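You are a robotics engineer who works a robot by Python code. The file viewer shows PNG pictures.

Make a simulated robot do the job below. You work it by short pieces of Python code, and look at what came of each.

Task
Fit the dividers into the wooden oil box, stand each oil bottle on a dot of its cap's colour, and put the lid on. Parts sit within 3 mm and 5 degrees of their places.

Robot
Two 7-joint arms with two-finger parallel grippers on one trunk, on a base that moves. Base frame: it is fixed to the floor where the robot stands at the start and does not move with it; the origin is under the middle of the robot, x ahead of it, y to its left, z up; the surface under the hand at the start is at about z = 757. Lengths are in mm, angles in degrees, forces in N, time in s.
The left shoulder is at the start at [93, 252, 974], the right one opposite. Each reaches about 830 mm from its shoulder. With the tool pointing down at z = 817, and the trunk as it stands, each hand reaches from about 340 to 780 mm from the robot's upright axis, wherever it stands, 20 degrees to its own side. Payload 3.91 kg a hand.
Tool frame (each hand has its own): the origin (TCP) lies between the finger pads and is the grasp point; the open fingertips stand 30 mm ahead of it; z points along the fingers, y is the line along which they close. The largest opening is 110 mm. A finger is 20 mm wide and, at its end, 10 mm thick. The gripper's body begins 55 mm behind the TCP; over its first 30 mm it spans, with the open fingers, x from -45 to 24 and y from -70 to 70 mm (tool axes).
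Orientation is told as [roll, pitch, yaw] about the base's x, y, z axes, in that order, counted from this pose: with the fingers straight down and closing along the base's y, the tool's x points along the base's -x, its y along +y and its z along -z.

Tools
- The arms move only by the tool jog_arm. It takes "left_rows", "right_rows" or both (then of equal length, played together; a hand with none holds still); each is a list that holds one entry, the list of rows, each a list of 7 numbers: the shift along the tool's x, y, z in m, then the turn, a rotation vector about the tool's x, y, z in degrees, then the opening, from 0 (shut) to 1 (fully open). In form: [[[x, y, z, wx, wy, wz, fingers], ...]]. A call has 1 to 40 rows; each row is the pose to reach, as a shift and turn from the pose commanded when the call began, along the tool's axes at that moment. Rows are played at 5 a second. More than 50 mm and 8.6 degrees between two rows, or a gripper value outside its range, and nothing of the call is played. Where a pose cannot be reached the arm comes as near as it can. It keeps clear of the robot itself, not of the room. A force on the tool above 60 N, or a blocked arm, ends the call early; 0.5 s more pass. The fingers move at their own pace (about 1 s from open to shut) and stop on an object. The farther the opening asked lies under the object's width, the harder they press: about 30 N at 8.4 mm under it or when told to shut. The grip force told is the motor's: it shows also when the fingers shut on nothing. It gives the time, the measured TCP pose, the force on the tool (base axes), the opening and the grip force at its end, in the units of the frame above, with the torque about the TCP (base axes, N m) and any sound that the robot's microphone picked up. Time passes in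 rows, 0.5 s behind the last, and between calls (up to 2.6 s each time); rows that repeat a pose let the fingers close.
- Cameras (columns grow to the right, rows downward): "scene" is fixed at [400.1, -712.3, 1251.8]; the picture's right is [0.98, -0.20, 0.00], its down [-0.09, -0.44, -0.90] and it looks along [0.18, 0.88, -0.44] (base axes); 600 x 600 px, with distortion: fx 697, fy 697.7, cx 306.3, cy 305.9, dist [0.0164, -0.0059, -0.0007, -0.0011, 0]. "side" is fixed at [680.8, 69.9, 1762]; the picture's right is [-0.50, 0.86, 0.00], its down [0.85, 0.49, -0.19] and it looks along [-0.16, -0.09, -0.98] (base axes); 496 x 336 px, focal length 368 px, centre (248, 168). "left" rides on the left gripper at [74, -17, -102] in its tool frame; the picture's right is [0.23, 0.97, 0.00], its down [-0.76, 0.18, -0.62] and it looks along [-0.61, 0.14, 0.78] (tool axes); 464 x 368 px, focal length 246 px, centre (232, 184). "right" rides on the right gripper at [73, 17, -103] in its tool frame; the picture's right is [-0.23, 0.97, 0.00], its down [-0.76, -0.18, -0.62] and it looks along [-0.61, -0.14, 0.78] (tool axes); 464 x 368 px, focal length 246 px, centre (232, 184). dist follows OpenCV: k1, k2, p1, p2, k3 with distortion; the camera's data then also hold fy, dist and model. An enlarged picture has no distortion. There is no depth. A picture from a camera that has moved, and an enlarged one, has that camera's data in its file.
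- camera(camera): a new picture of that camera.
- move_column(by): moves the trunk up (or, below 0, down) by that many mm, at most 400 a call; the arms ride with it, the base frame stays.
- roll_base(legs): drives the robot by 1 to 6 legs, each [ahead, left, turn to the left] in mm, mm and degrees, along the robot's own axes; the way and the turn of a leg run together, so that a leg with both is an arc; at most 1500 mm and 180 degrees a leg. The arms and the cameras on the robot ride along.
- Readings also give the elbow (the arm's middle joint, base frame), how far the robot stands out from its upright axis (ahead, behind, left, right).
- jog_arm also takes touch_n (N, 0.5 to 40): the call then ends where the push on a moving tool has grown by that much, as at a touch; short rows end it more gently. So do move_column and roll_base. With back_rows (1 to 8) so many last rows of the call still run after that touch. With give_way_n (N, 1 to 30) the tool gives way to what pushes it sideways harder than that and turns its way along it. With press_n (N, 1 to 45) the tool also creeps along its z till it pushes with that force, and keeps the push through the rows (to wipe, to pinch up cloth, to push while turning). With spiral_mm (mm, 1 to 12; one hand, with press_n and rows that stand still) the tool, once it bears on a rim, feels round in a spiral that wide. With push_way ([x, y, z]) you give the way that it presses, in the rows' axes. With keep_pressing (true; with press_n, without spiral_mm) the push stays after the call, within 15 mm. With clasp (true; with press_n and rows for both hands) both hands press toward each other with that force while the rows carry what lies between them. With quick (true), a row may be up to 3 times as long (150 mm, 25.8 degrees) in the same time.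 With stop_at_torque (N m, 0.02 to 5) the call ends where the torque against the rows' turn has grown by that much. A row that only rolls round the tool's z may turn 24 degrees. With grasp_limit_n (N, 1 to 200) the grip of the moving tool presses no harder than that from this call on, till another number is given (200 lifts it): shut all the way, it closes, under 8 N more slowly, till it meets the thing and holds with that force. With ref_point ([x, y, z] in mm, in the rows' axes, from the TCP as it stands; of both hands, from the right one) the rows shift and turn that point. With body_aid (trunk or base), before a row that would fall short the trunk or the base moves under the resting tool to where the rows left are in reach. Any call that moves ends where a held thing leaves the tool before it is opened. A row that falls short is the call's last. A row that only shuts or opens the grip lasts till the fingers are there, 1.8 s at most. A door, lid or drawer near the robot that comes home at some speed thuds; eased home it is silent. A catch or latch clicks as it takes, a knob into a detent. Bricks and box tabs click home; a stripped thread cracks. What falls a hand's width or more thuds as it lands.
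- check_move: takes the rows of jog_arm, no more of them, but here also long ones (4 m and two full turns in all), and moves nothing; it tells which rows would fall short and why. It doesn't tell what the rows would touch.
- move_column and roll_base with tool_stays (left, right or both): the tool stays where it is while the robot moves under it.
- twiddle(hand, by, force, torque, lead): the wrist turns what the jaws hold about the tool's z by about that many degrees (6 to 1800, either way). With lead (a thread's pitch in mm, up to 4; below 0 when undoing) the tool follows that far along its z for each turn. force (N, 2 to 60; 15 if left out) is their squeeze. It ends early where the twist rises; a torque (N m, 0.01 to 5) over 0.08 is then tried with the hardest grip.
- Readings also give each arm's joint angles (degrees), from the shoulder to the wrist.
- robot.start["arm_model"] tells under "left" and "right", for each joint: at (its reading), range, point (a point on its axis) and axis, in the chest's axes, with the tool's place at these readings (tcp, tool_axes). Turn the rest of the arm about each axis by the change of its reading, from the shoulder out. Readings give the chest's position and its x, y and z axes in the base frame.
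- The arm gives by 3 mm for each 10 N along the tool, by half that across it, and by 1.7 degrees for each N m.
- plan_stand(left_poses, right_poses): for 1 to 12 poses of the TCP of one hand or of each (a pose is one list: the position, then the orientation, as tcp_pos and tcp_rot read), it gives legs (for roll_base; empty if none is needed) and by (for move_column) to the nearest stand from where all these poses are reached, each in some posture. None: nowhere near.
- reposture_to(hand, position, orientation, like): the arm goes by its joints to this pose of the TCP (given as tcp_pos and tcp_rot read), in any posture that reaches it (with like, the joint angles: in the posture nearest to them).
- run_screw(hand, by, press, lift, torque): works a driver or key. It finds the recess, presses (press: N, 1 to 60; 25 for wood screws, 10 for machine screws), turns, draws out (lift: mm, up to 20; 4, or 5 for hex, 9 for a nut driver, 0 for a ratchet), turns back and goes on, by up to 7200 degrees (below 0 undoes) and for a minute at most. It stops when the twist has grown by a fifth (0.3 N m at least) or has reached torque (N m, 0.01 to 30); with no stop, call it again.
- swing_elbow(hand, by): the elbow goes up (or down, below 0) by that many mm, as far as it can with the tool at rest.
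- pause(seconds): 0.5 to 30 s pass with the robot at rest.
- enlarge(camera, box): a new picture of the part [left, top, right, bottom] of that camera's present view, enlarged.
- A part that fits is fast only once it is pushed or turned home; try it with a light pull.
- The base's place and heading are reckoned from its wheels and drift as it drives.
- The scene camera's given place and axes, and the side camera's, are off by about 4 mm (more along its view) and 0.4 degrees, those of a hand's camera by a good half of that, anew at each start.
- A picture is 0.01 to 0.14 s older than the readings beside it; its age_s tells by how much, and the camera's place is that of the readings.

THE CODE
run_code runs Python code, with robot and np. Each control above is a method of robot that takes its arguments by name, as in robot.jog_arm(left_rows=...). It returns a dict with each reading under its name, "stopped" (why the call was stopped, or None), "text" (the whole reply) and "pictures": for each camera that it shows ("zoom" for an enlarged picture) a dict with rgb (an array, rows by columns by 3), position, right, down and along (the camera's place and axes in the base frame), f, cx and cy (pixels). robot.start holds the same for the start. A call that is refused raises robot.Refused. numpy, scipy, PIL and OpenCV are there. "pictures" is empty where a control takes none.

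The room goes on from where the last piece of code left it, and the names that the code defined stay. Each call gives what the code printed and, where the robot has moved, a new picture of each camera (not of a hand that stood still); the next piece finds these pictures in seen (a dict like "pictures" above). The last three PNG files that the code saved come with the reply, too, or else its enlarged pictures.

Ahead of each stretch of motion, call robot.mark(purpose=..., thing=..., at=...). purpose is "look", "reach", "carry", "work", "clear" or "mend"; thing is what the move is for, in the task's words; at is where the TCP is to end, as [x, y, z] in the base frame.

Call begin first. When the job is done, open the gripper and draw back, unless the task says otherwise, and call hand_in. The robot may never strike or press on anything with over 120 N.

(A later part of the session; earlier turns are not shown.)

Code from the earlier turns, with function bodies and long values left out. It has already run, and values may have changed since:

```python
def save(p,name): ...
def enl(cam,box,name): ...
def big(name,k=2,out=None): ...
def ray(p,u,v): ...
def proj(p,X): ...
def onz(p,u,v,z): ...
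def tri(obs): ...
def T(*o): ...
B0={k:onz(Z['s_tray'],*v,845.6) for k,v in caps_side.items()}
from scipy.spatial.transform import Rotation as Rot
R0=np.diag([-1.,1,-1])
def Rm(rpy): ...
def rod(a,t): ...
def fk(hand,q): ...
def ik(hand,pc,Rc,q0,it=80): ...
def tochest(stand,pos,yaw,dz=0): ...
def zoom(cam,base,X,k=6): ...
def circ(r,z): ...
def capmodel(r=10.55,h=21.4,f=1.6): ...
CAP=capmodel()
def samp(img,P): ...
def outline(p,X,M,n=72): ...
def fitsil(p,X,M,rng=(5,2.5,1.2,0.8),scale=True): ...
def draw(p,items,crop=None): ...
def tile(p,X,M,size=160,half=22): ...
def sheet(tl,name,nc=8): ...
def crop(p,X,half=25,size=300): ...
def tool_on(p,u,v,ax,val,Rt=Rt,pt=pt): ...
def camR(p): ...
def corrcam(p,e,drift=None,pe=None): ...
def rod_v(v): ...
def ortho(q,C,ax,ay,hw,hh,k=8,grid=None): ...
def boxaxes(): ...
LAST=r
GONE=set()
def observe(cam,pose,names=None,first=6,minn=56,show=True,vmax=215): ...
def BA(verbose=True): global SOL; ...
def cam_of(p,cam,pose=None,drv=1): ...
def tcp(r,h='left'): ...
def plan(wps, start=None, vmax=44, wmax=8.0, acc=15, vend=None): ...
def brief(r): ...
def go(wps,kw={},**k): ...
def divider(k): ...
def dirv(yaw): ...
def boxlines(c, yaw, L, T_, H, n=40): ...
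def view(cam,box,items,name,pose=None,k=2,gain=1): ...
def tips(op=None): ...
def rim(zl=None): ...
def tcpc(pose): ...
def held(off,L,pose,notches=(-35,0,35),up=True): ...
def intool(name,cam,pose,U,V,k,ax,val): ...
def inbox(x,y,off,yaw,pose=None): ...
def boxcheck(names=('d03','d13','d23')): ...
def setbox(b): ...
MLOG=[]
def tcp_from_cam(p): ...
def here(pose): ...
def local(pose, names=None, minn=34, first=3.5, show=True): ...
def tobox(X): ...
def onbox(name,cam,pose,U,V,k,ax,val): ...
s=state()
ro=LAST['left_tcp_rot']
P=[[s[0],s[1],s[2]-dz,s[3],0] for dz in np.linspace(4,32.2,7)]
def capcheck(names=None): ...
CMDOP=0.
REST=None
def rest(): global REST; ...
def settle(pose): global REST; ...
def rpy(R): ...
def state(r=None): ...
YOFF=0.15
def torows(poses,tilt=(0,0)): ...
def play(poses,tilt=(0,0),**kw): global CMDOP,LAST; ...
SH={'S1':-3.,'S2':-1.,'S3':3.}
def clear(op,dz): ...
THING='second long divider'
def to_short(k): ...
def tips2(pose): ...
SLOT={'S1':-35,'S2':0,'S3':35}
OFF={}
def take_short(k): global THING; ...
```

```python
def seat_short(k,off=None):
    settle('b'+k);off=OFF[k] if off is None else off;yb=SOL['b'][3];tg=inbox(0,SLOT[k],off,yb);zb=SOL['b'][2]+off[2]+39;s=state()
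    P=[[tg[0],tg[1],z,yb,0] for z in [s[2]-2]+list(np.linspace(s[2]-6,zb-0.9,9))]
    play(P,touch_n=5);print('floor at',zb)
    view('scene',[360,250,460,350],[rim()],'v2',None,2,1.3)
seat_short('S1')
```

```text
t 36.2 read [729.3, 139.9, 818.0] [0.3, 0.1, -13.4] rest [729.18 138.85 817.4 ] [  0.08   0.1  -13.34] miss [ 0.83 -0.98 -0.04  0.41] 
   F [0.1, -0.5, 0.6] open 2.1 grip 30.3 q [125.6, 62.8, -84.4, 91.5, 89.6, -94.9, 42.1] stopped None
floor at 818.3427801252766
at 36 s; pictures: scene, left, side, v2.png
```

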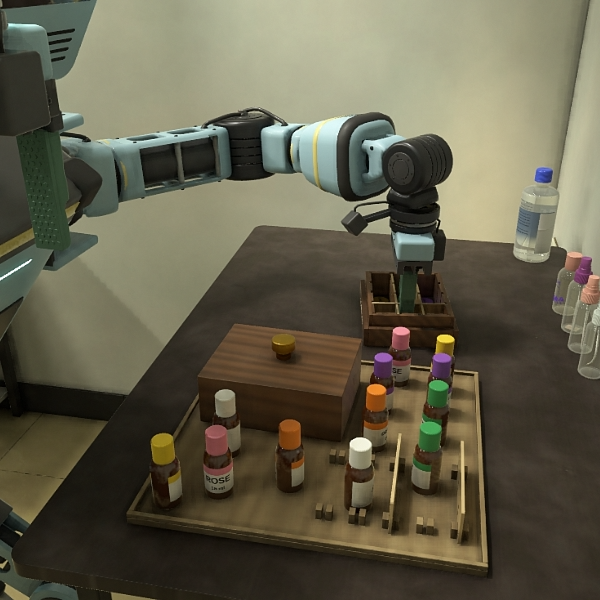

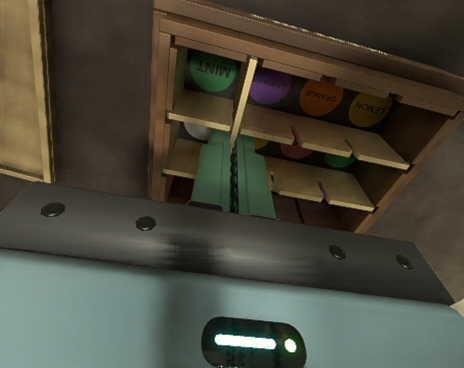

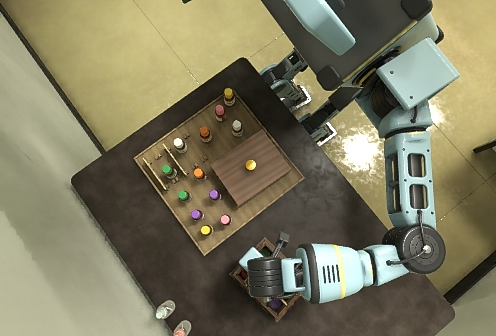

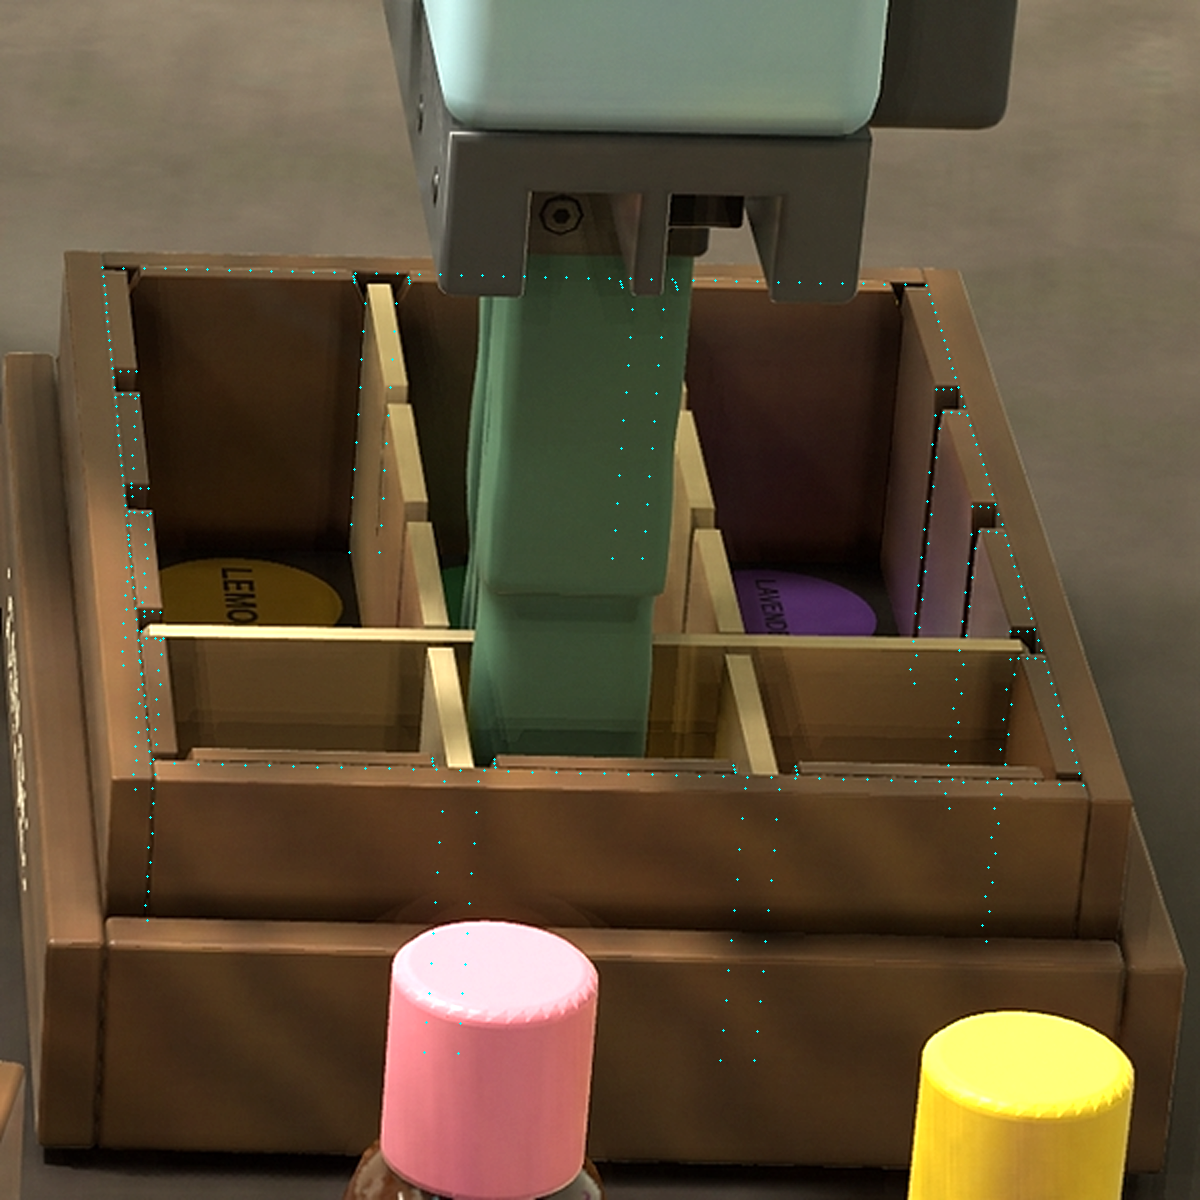

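```python
RCMD=Rm([0,0,SOL['b'][3]]);RCMD=Rot.from_matrix([RCMD,REST[1]]).mean(weights=[.5,.5]).as_matrix()
def state(r=None):
    return np.r_[REST[0],rpy(RCMD)[2],CMDOP]
def torows(poses,tilt=(0,0)):
    p=REST[0];R=RCMD;rows=[];Rc=rod_v([0,0,YOFF])@R
    for w in poses:
        rows.append(list(Rc.T@(np.array(w[:3])-p)/1000)+list(np.degrees(Rot.from_matrix(R.T@Rm([tilt[0],tilt[1],w[3]])).as_rotvec()))+[float(np.clip(w[4]/110,0,1))])
    return [[float(x) for x in r] for r in rows]
def play(poses,tilt=(0,0),**kw):
    global LAST,CMDOP,RCMD
    s=state();r0=rpy(RCMD)
    LAST=robot.jog_arm(left_rows=[torows(poses,tilt)],**kw);CMDOP=float(poses[-1][4]);rest()
    Rt_=Rm([tilt[0],tilt[1],poses[-1][3]])
    far=np.degrees(Rot.from_matrix(Rt_.T@REST[1]).magnitude())>1.2
    RCMD=REST[1] if far else Rot.from_matrix([Rt_,REST[1]]).mean(weights=[.75,.25]).as_matrix()
    r=LAST;print('t',r['time_s'],'rest',REST[0],rpy(REST[1]),'miss',REST[0]-np.array(poses[-1][:3]),'F',r['left_wrist_force'],'open',r['left_opening'],'grip',r['left_gripper_force'],'q6,7',r['left_joint angles'][5:],'stopped',r['stopped'])
    ex=[l for l in r['text'].split('\n') if not l.startswith(('time_s','left_tcp','left_wrist_force:','left_moment','left_opening','left_gripper','left_joint','left_elbow','right_','trunk travel','robot x','stands out','chest ','left joints allow','stopped in'))]
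    if ex: print('   ',ex)
    MLOG.append((s,r0,np.array(poses[-1]),np.r_[REST[0],rpy(REST[1])],YOFF,LAST['stopped']));return LAST
SH['S2']=0.5
clear(9,24);to_short('S2')
```

```text
t 37.3 rest [729.94 138.84 841.43] [  0.18  -0.14 -13.47] miss [ 0.76 -0.01  0.03] F [0.2, -0.3, -0.2] open 9.6 grip 0.1 q6,7 [-97.8, 42.1] stopped None
t 41.2 rest [ 599.1  -201.65  853.06] [  -0.2     0.23 -112.12] miss [-2.01  0.34  0.06] F [1.2, 0.1, 0.3] open 9.6 grip 0.0 q6,7 [-98.2, -23.8] stopped None
hS2 PE [-0.46 -0.23  0.28 -0.   -0.01 -0.17] [('O1', 69, [-0.0, -0.1]), ('W2', 57, [-0.1, -0.0]), ('G1', 58, [0.1, 0.4])]
tcp in box [ -47.74 -397.75   87.97] rpy [  -0.19    0.23 -112.29] box yaw -13.75
at 41 s; pictures: scene, left, side, v1.png
```

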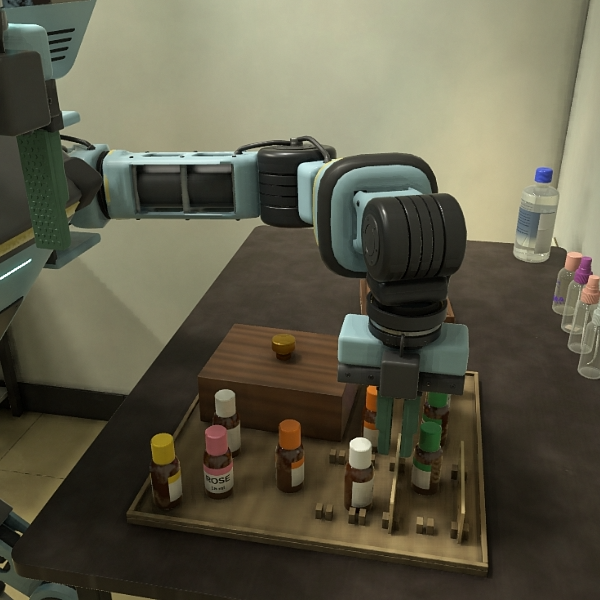

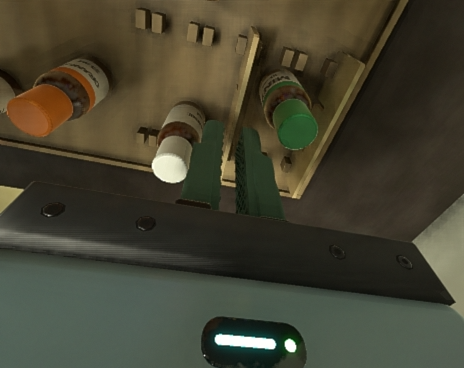

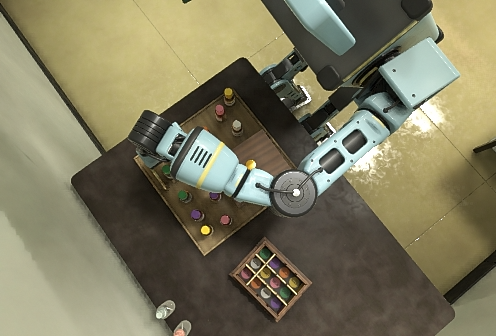

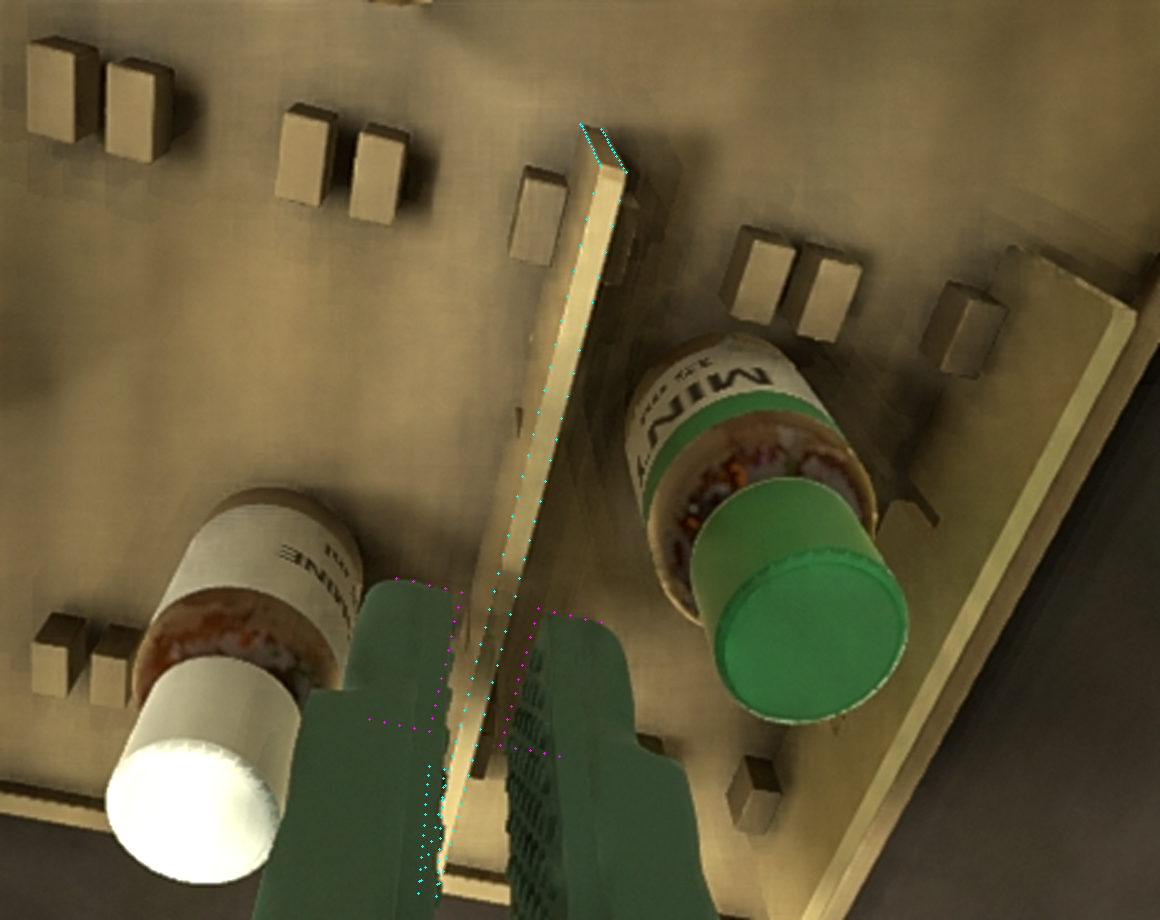

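```python
YOFF=0.0;SH['S2']=2.2
take_short('S2')
```

```text
t 43.0 rest [ 600.68 -202.73  817.96] [   0.37    0.27 -112.19] miss [ 0.22  0.83 -0.54] F [1.0, -0.5, 0.0] open 2.1 grip 30.2 q6,7 [-94.4, -23.5] stopped None
    ['left_mean force: [1.09, -0.29, 0.56]']
t 47.2 rest [742.68 172.59 867.07] [  0.24   0.08 -13.89] miss [ 0.96 -0.    0.07] F [-0.4, 0.6, -0.7] open 2.1 grip 29.8 q6,7 [-100.7, 35.6] stopped None
bS2 PE [ 0.04 -0.23 -0.24 -0.   -0.   -0.12] [('d00', 42, [0.4, -0.2]), ('d01', 59, [0.1, -0.1]), ('d03', 61, [-0.1, 0.1]), ('d11', 43, [-0.1, 0.1]), ('d13', 43, [-0.1, -0.2])]
tcp in box [  3.23   0.01 101.46] rpy [  0.24   0.08 -14.01] box yaw -13.75
at 47 s; pictures: scene, left, side, v1.png, v2.png
```

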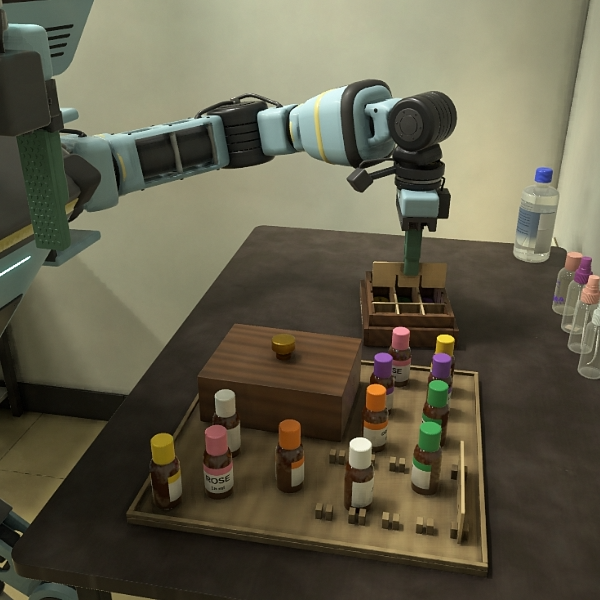

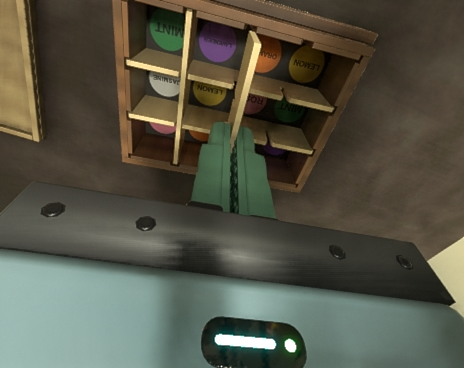

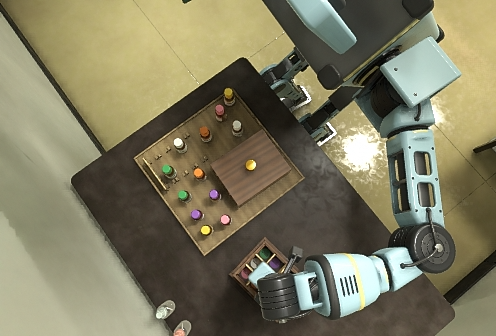

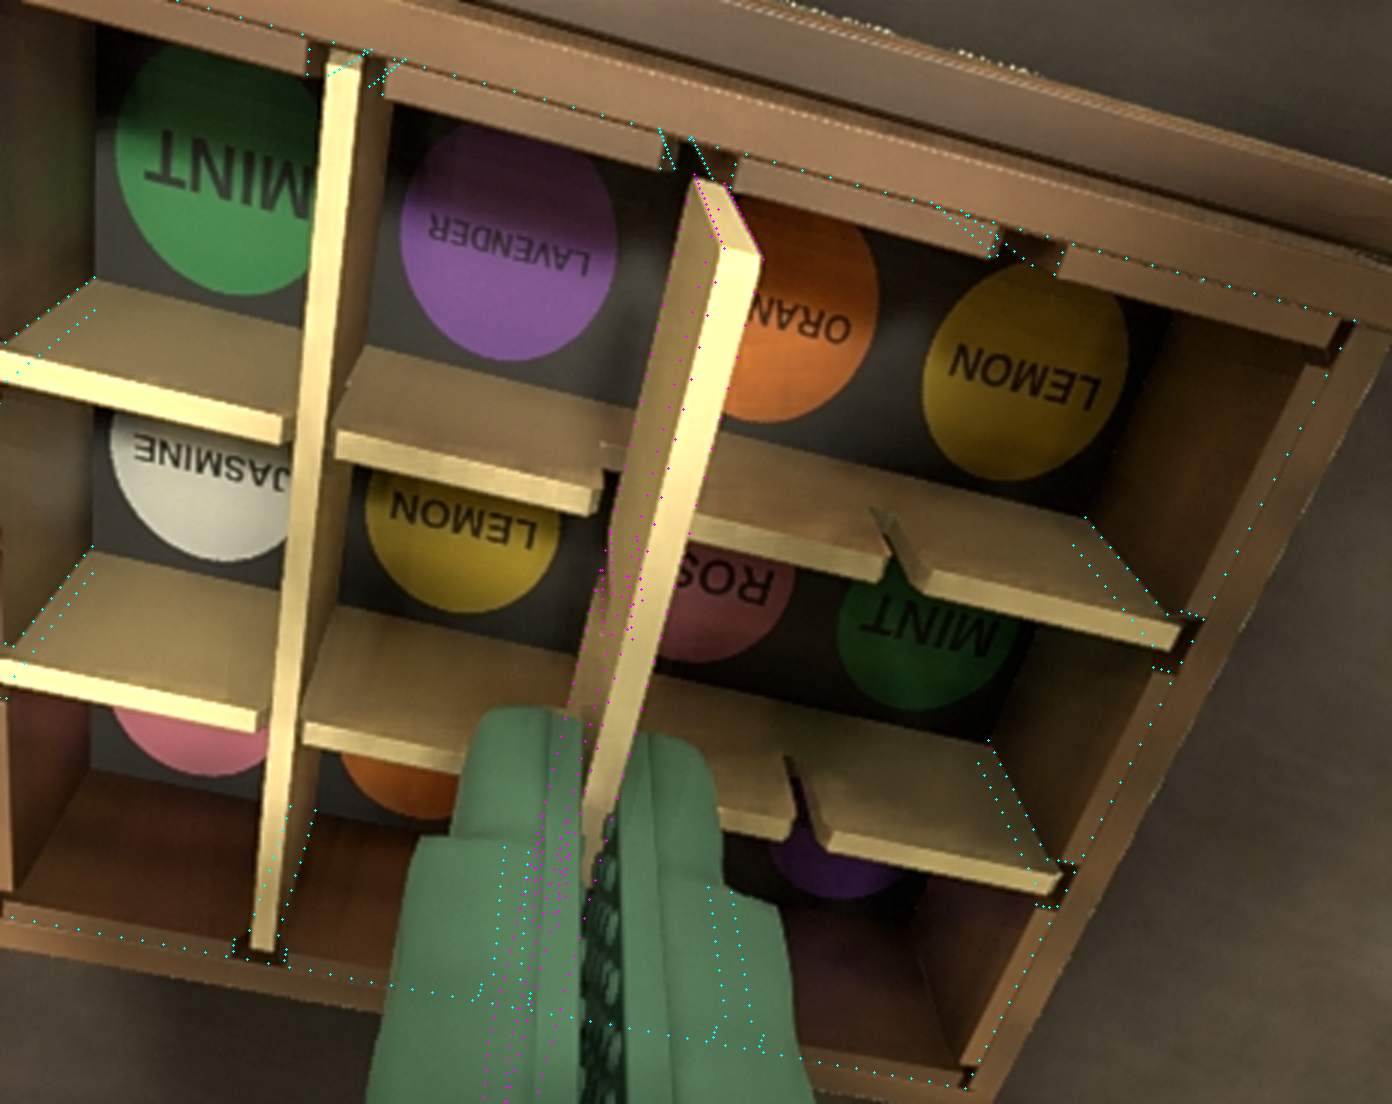

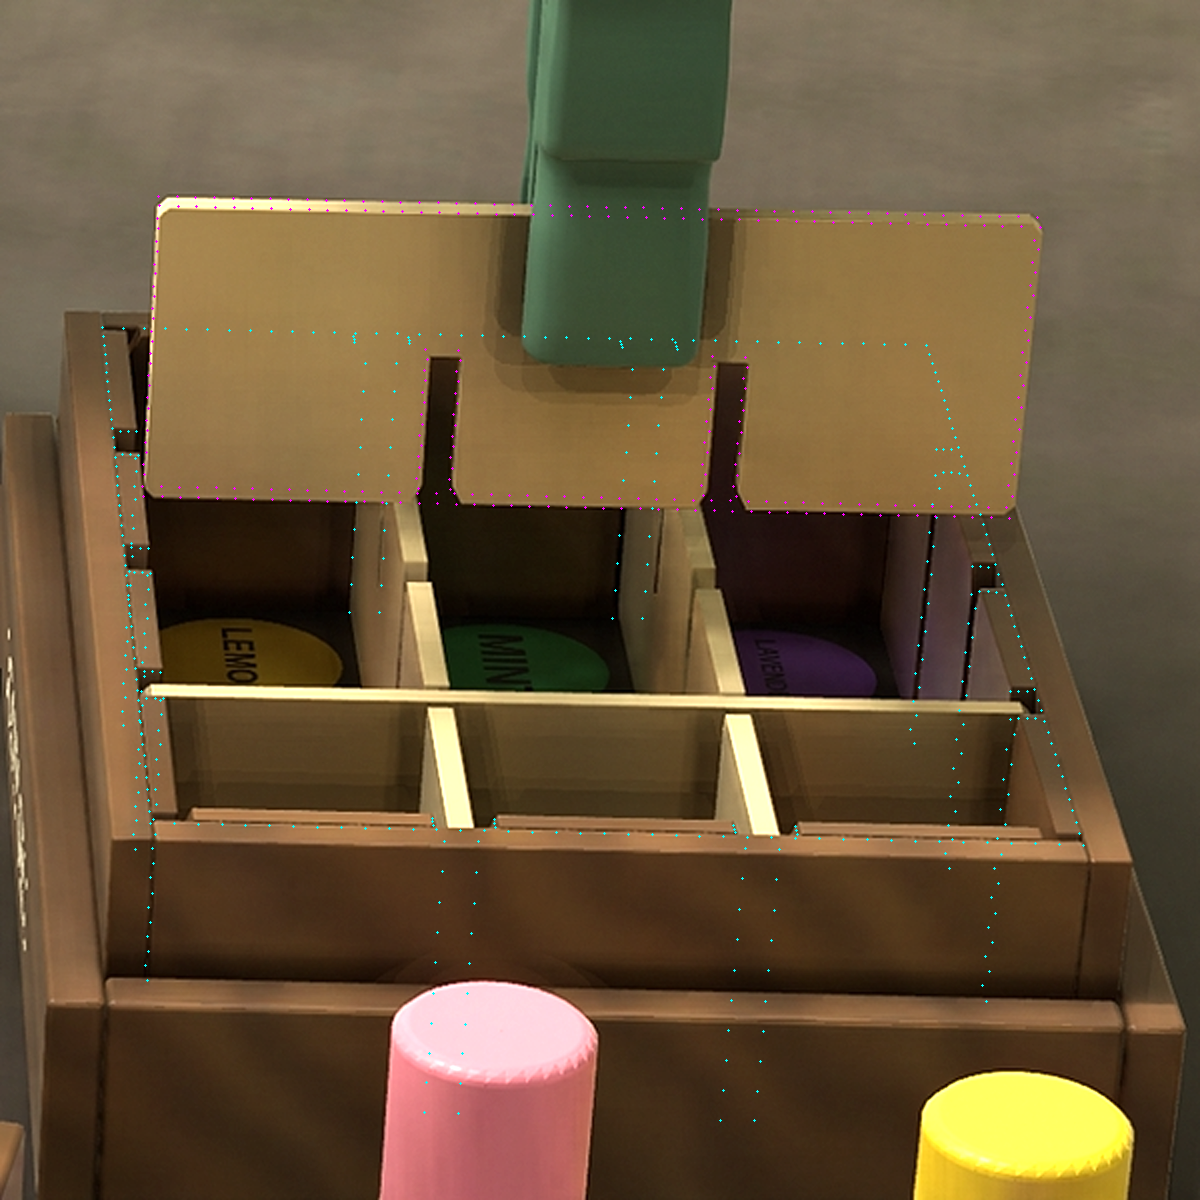

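```python
seat_short('S2')
if REST[0][2]<819.6:
    clear(9,24);to_short('S3')
```

```text
t 49.7 rest [743.37 171.6  818.53] [  0.17   0.01 -13.93] miss [ 1.65 -0.99  1.12] F [0.6, -0.8, 0.9] open 2.1 grip 30.3 q6,7 [-94.9, 35.9] stopped None
floor at 818.3087690654534
t 51.1 rest [741.92 172.16 841.41] [ -0.39   0.13 -13.93] miss [-1.46  0.56 -1.13] F [-0.4, 0.1, -0.3] open 9.9 grip 0.1 q6,7 [-97.8, 35.7] stopped None
t 55.2 rest [ 659.24 -228.27  853.77] [   0.12   -0.03 -112.13] miss [-0.19  0.28  0.77] F [0.2, -0.7, 0.4] open 9.9 grip 0.1 q6,7 [-96.4, -38.9] stopped None
hS3 PE [-0.74 -0.22 -0.38 -0.   -0.03 -0.05] [('W2', 71, [0.1, -0.2]), ('G1', 69, [-0.1, 0.2])]
tcp in box [  16.73 -409.37   88.02] rpy [   0.14   -0.02 -112.18] box yaw -13.75
at 55 s; pictures: scene, left, side, v2.png, v1.png
```

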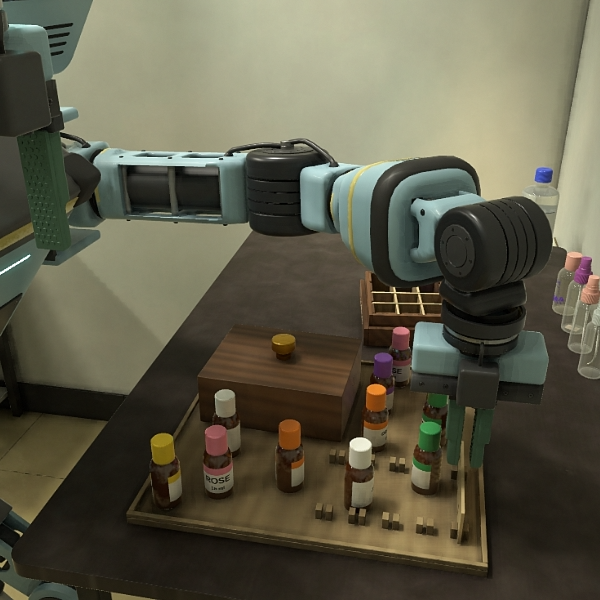

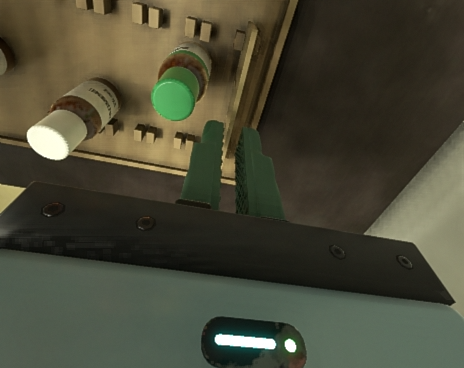

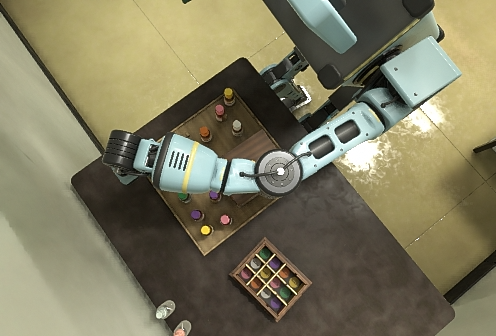

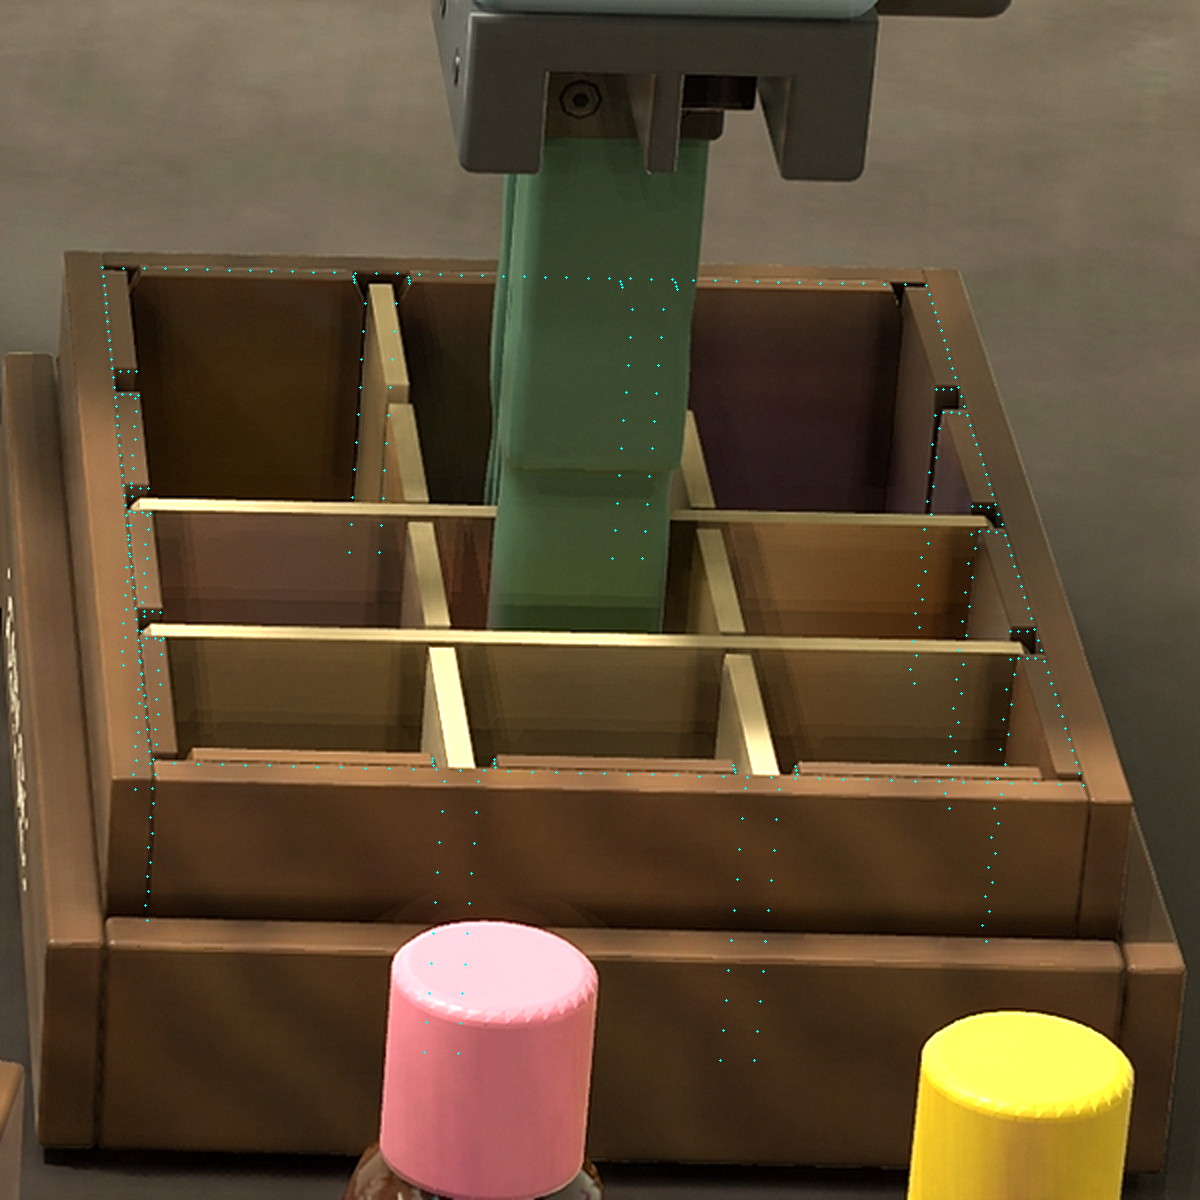

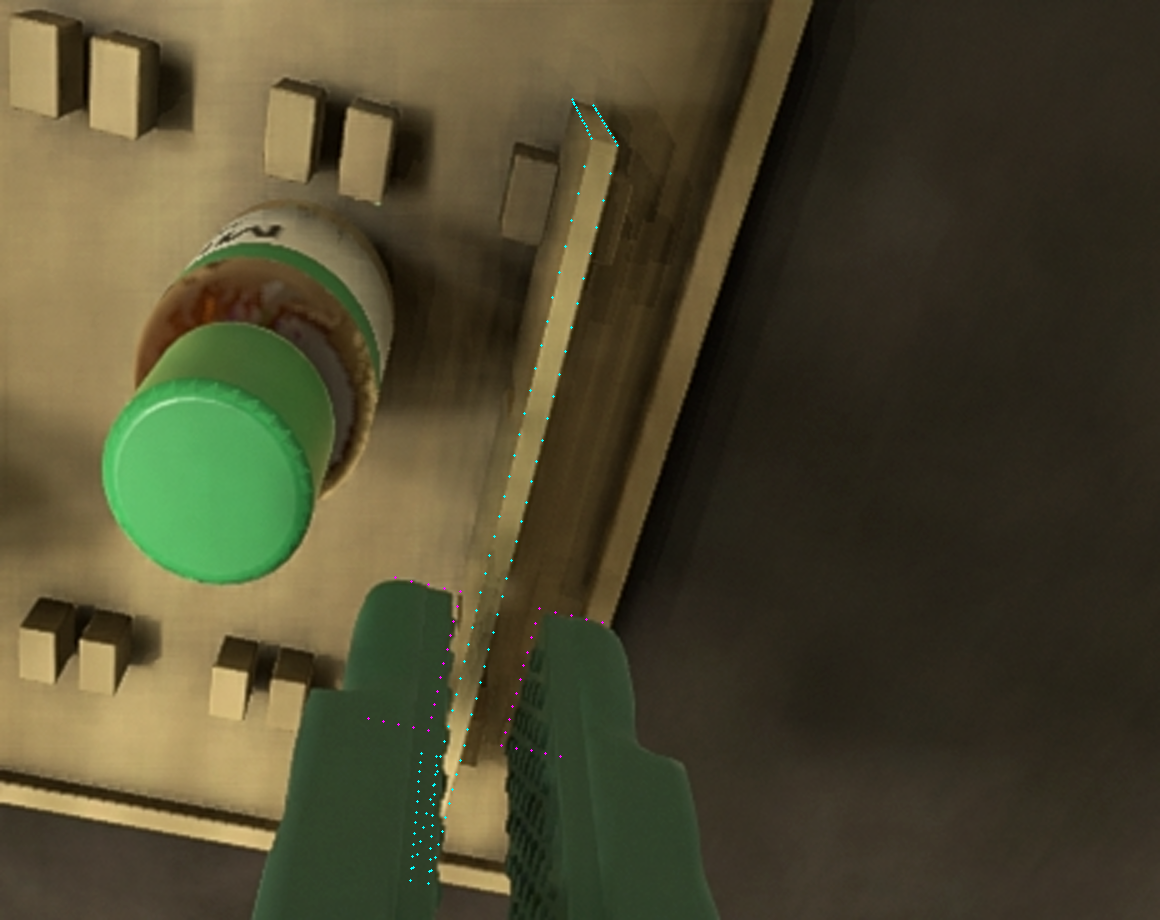

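```python
take_short('S3')
```

```text
t 56.9 rest [ 660.1  -227.54  817.88] [   0.15   -0.1  -112.01] miss [ 0.67  1.01 -0.62] F [0.0, -0.2, 0.7] open 1.8 grip 29.9 q6,7 [-93.8, -38.7] stopped None
    ['left_mean force: [0.33, 0.11, 0.84]']
t 61.0 rest [750.6  205.77 868.28] [  0.     0.01 -13.87] miss [-0.22 -0.63  1.28] F [-0.5, -0.2, -0.4] open 1.8 grip 29.8 q6,7 [-101.2, 30.7] stopped None
bS3 PE [ 0.65  0.1   0.04  0.   -0.01 -0.03] [('d01', 43, [0.1, -0.1]), ('d02', 59, [0.1, -0.0]), ('d03', 36, [-0.1, 0.1]), ('d12', 43, [-0.0, 0.1])]
tcp in box [  3.54  34.59 102.95] rpy [  0.     0.01 -13.9 ] box yaw -13.75
at 61 s; pictures: scene, left, side, v1.png, v2.png
```

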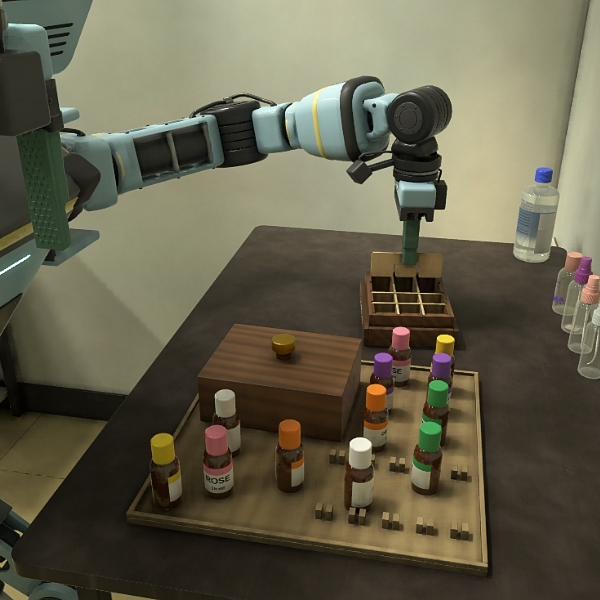

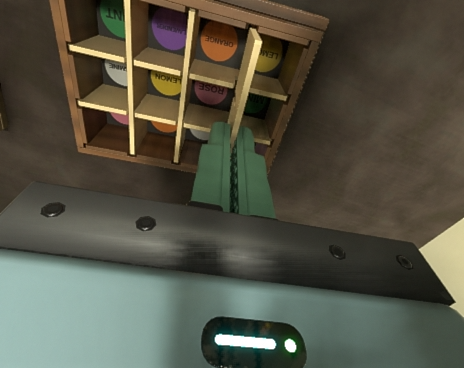

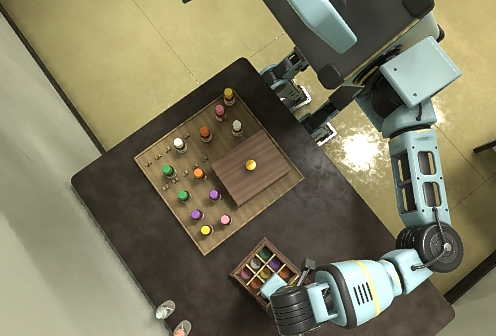

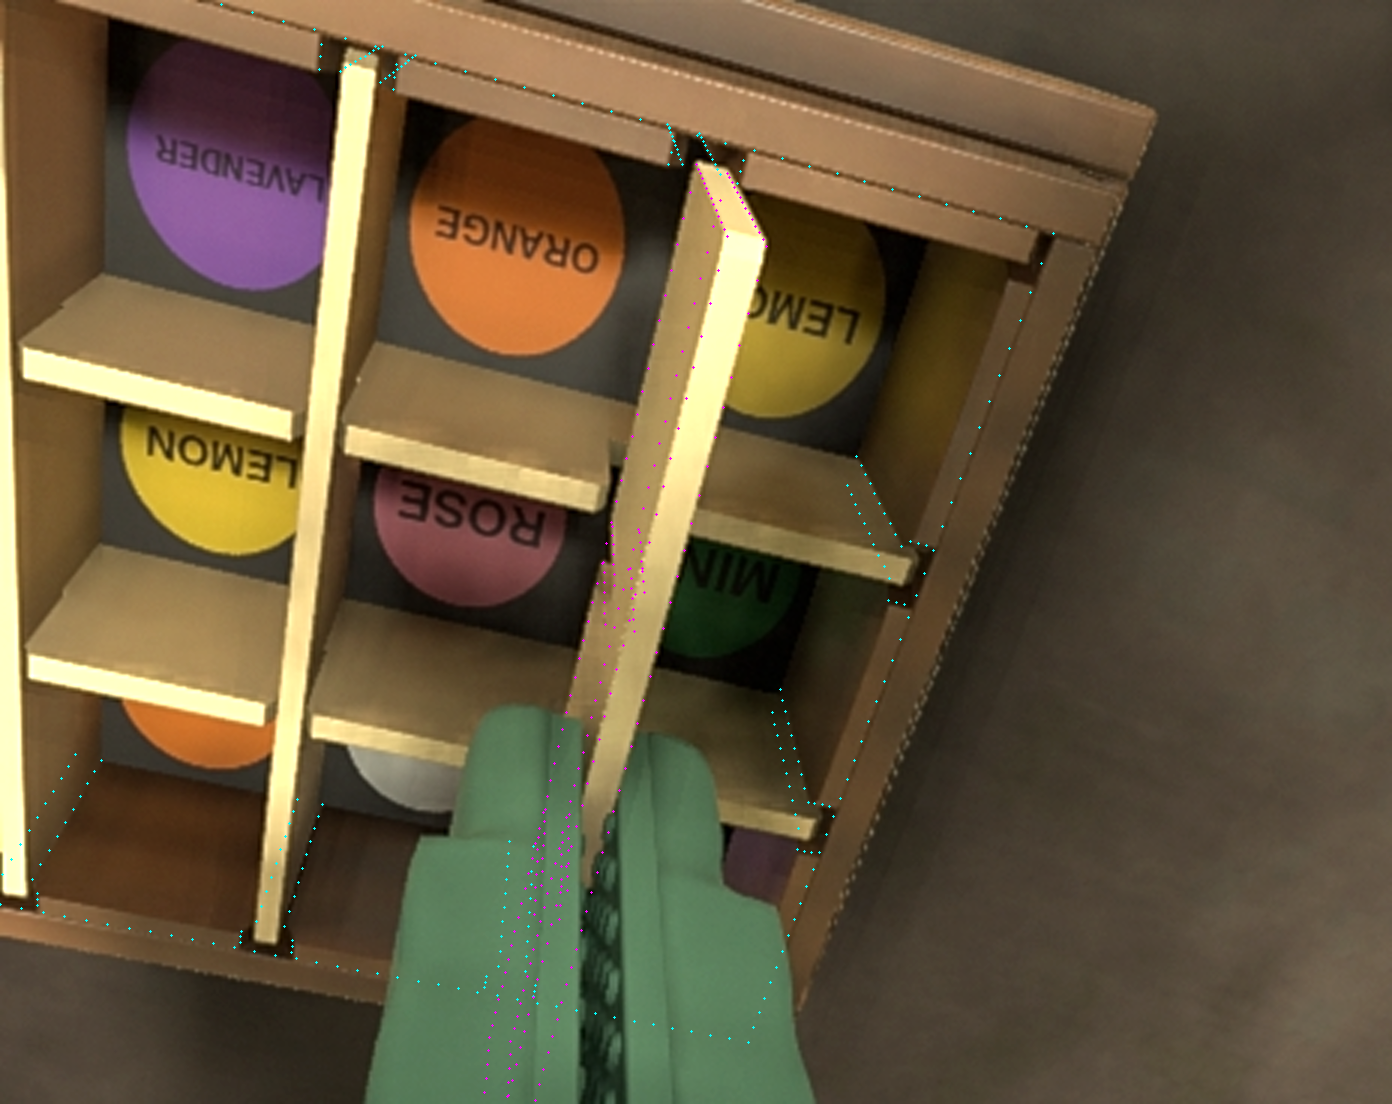

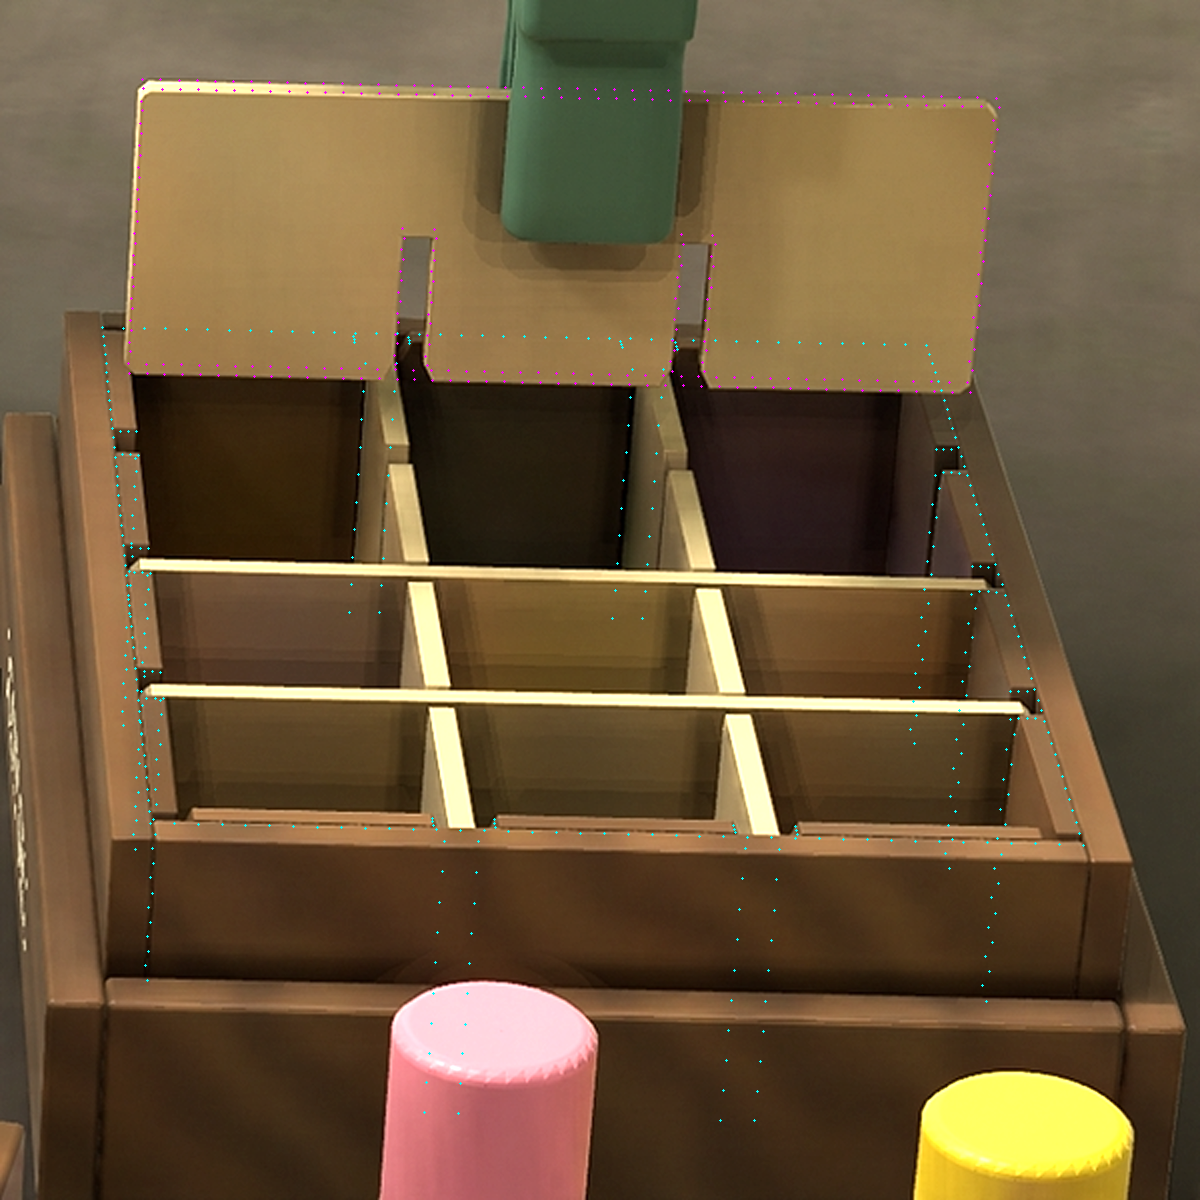

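```python
seat_short('S3',OFF['S3']+[0.2,0,0])
```

```text
t 63.5 rest [751.25 205.97 818.42] [ -0.07  -0.03 -13.76] miss [ 0.24 -0.38  0.92] F [-0.4, -0.2, 2.6] open 1.8 grip 30.4 q6,7 [-94.0, 30.9] stopped None
floor at 818.4002175636698
at 64 s; pictures: scene, left, side, v2.png
```

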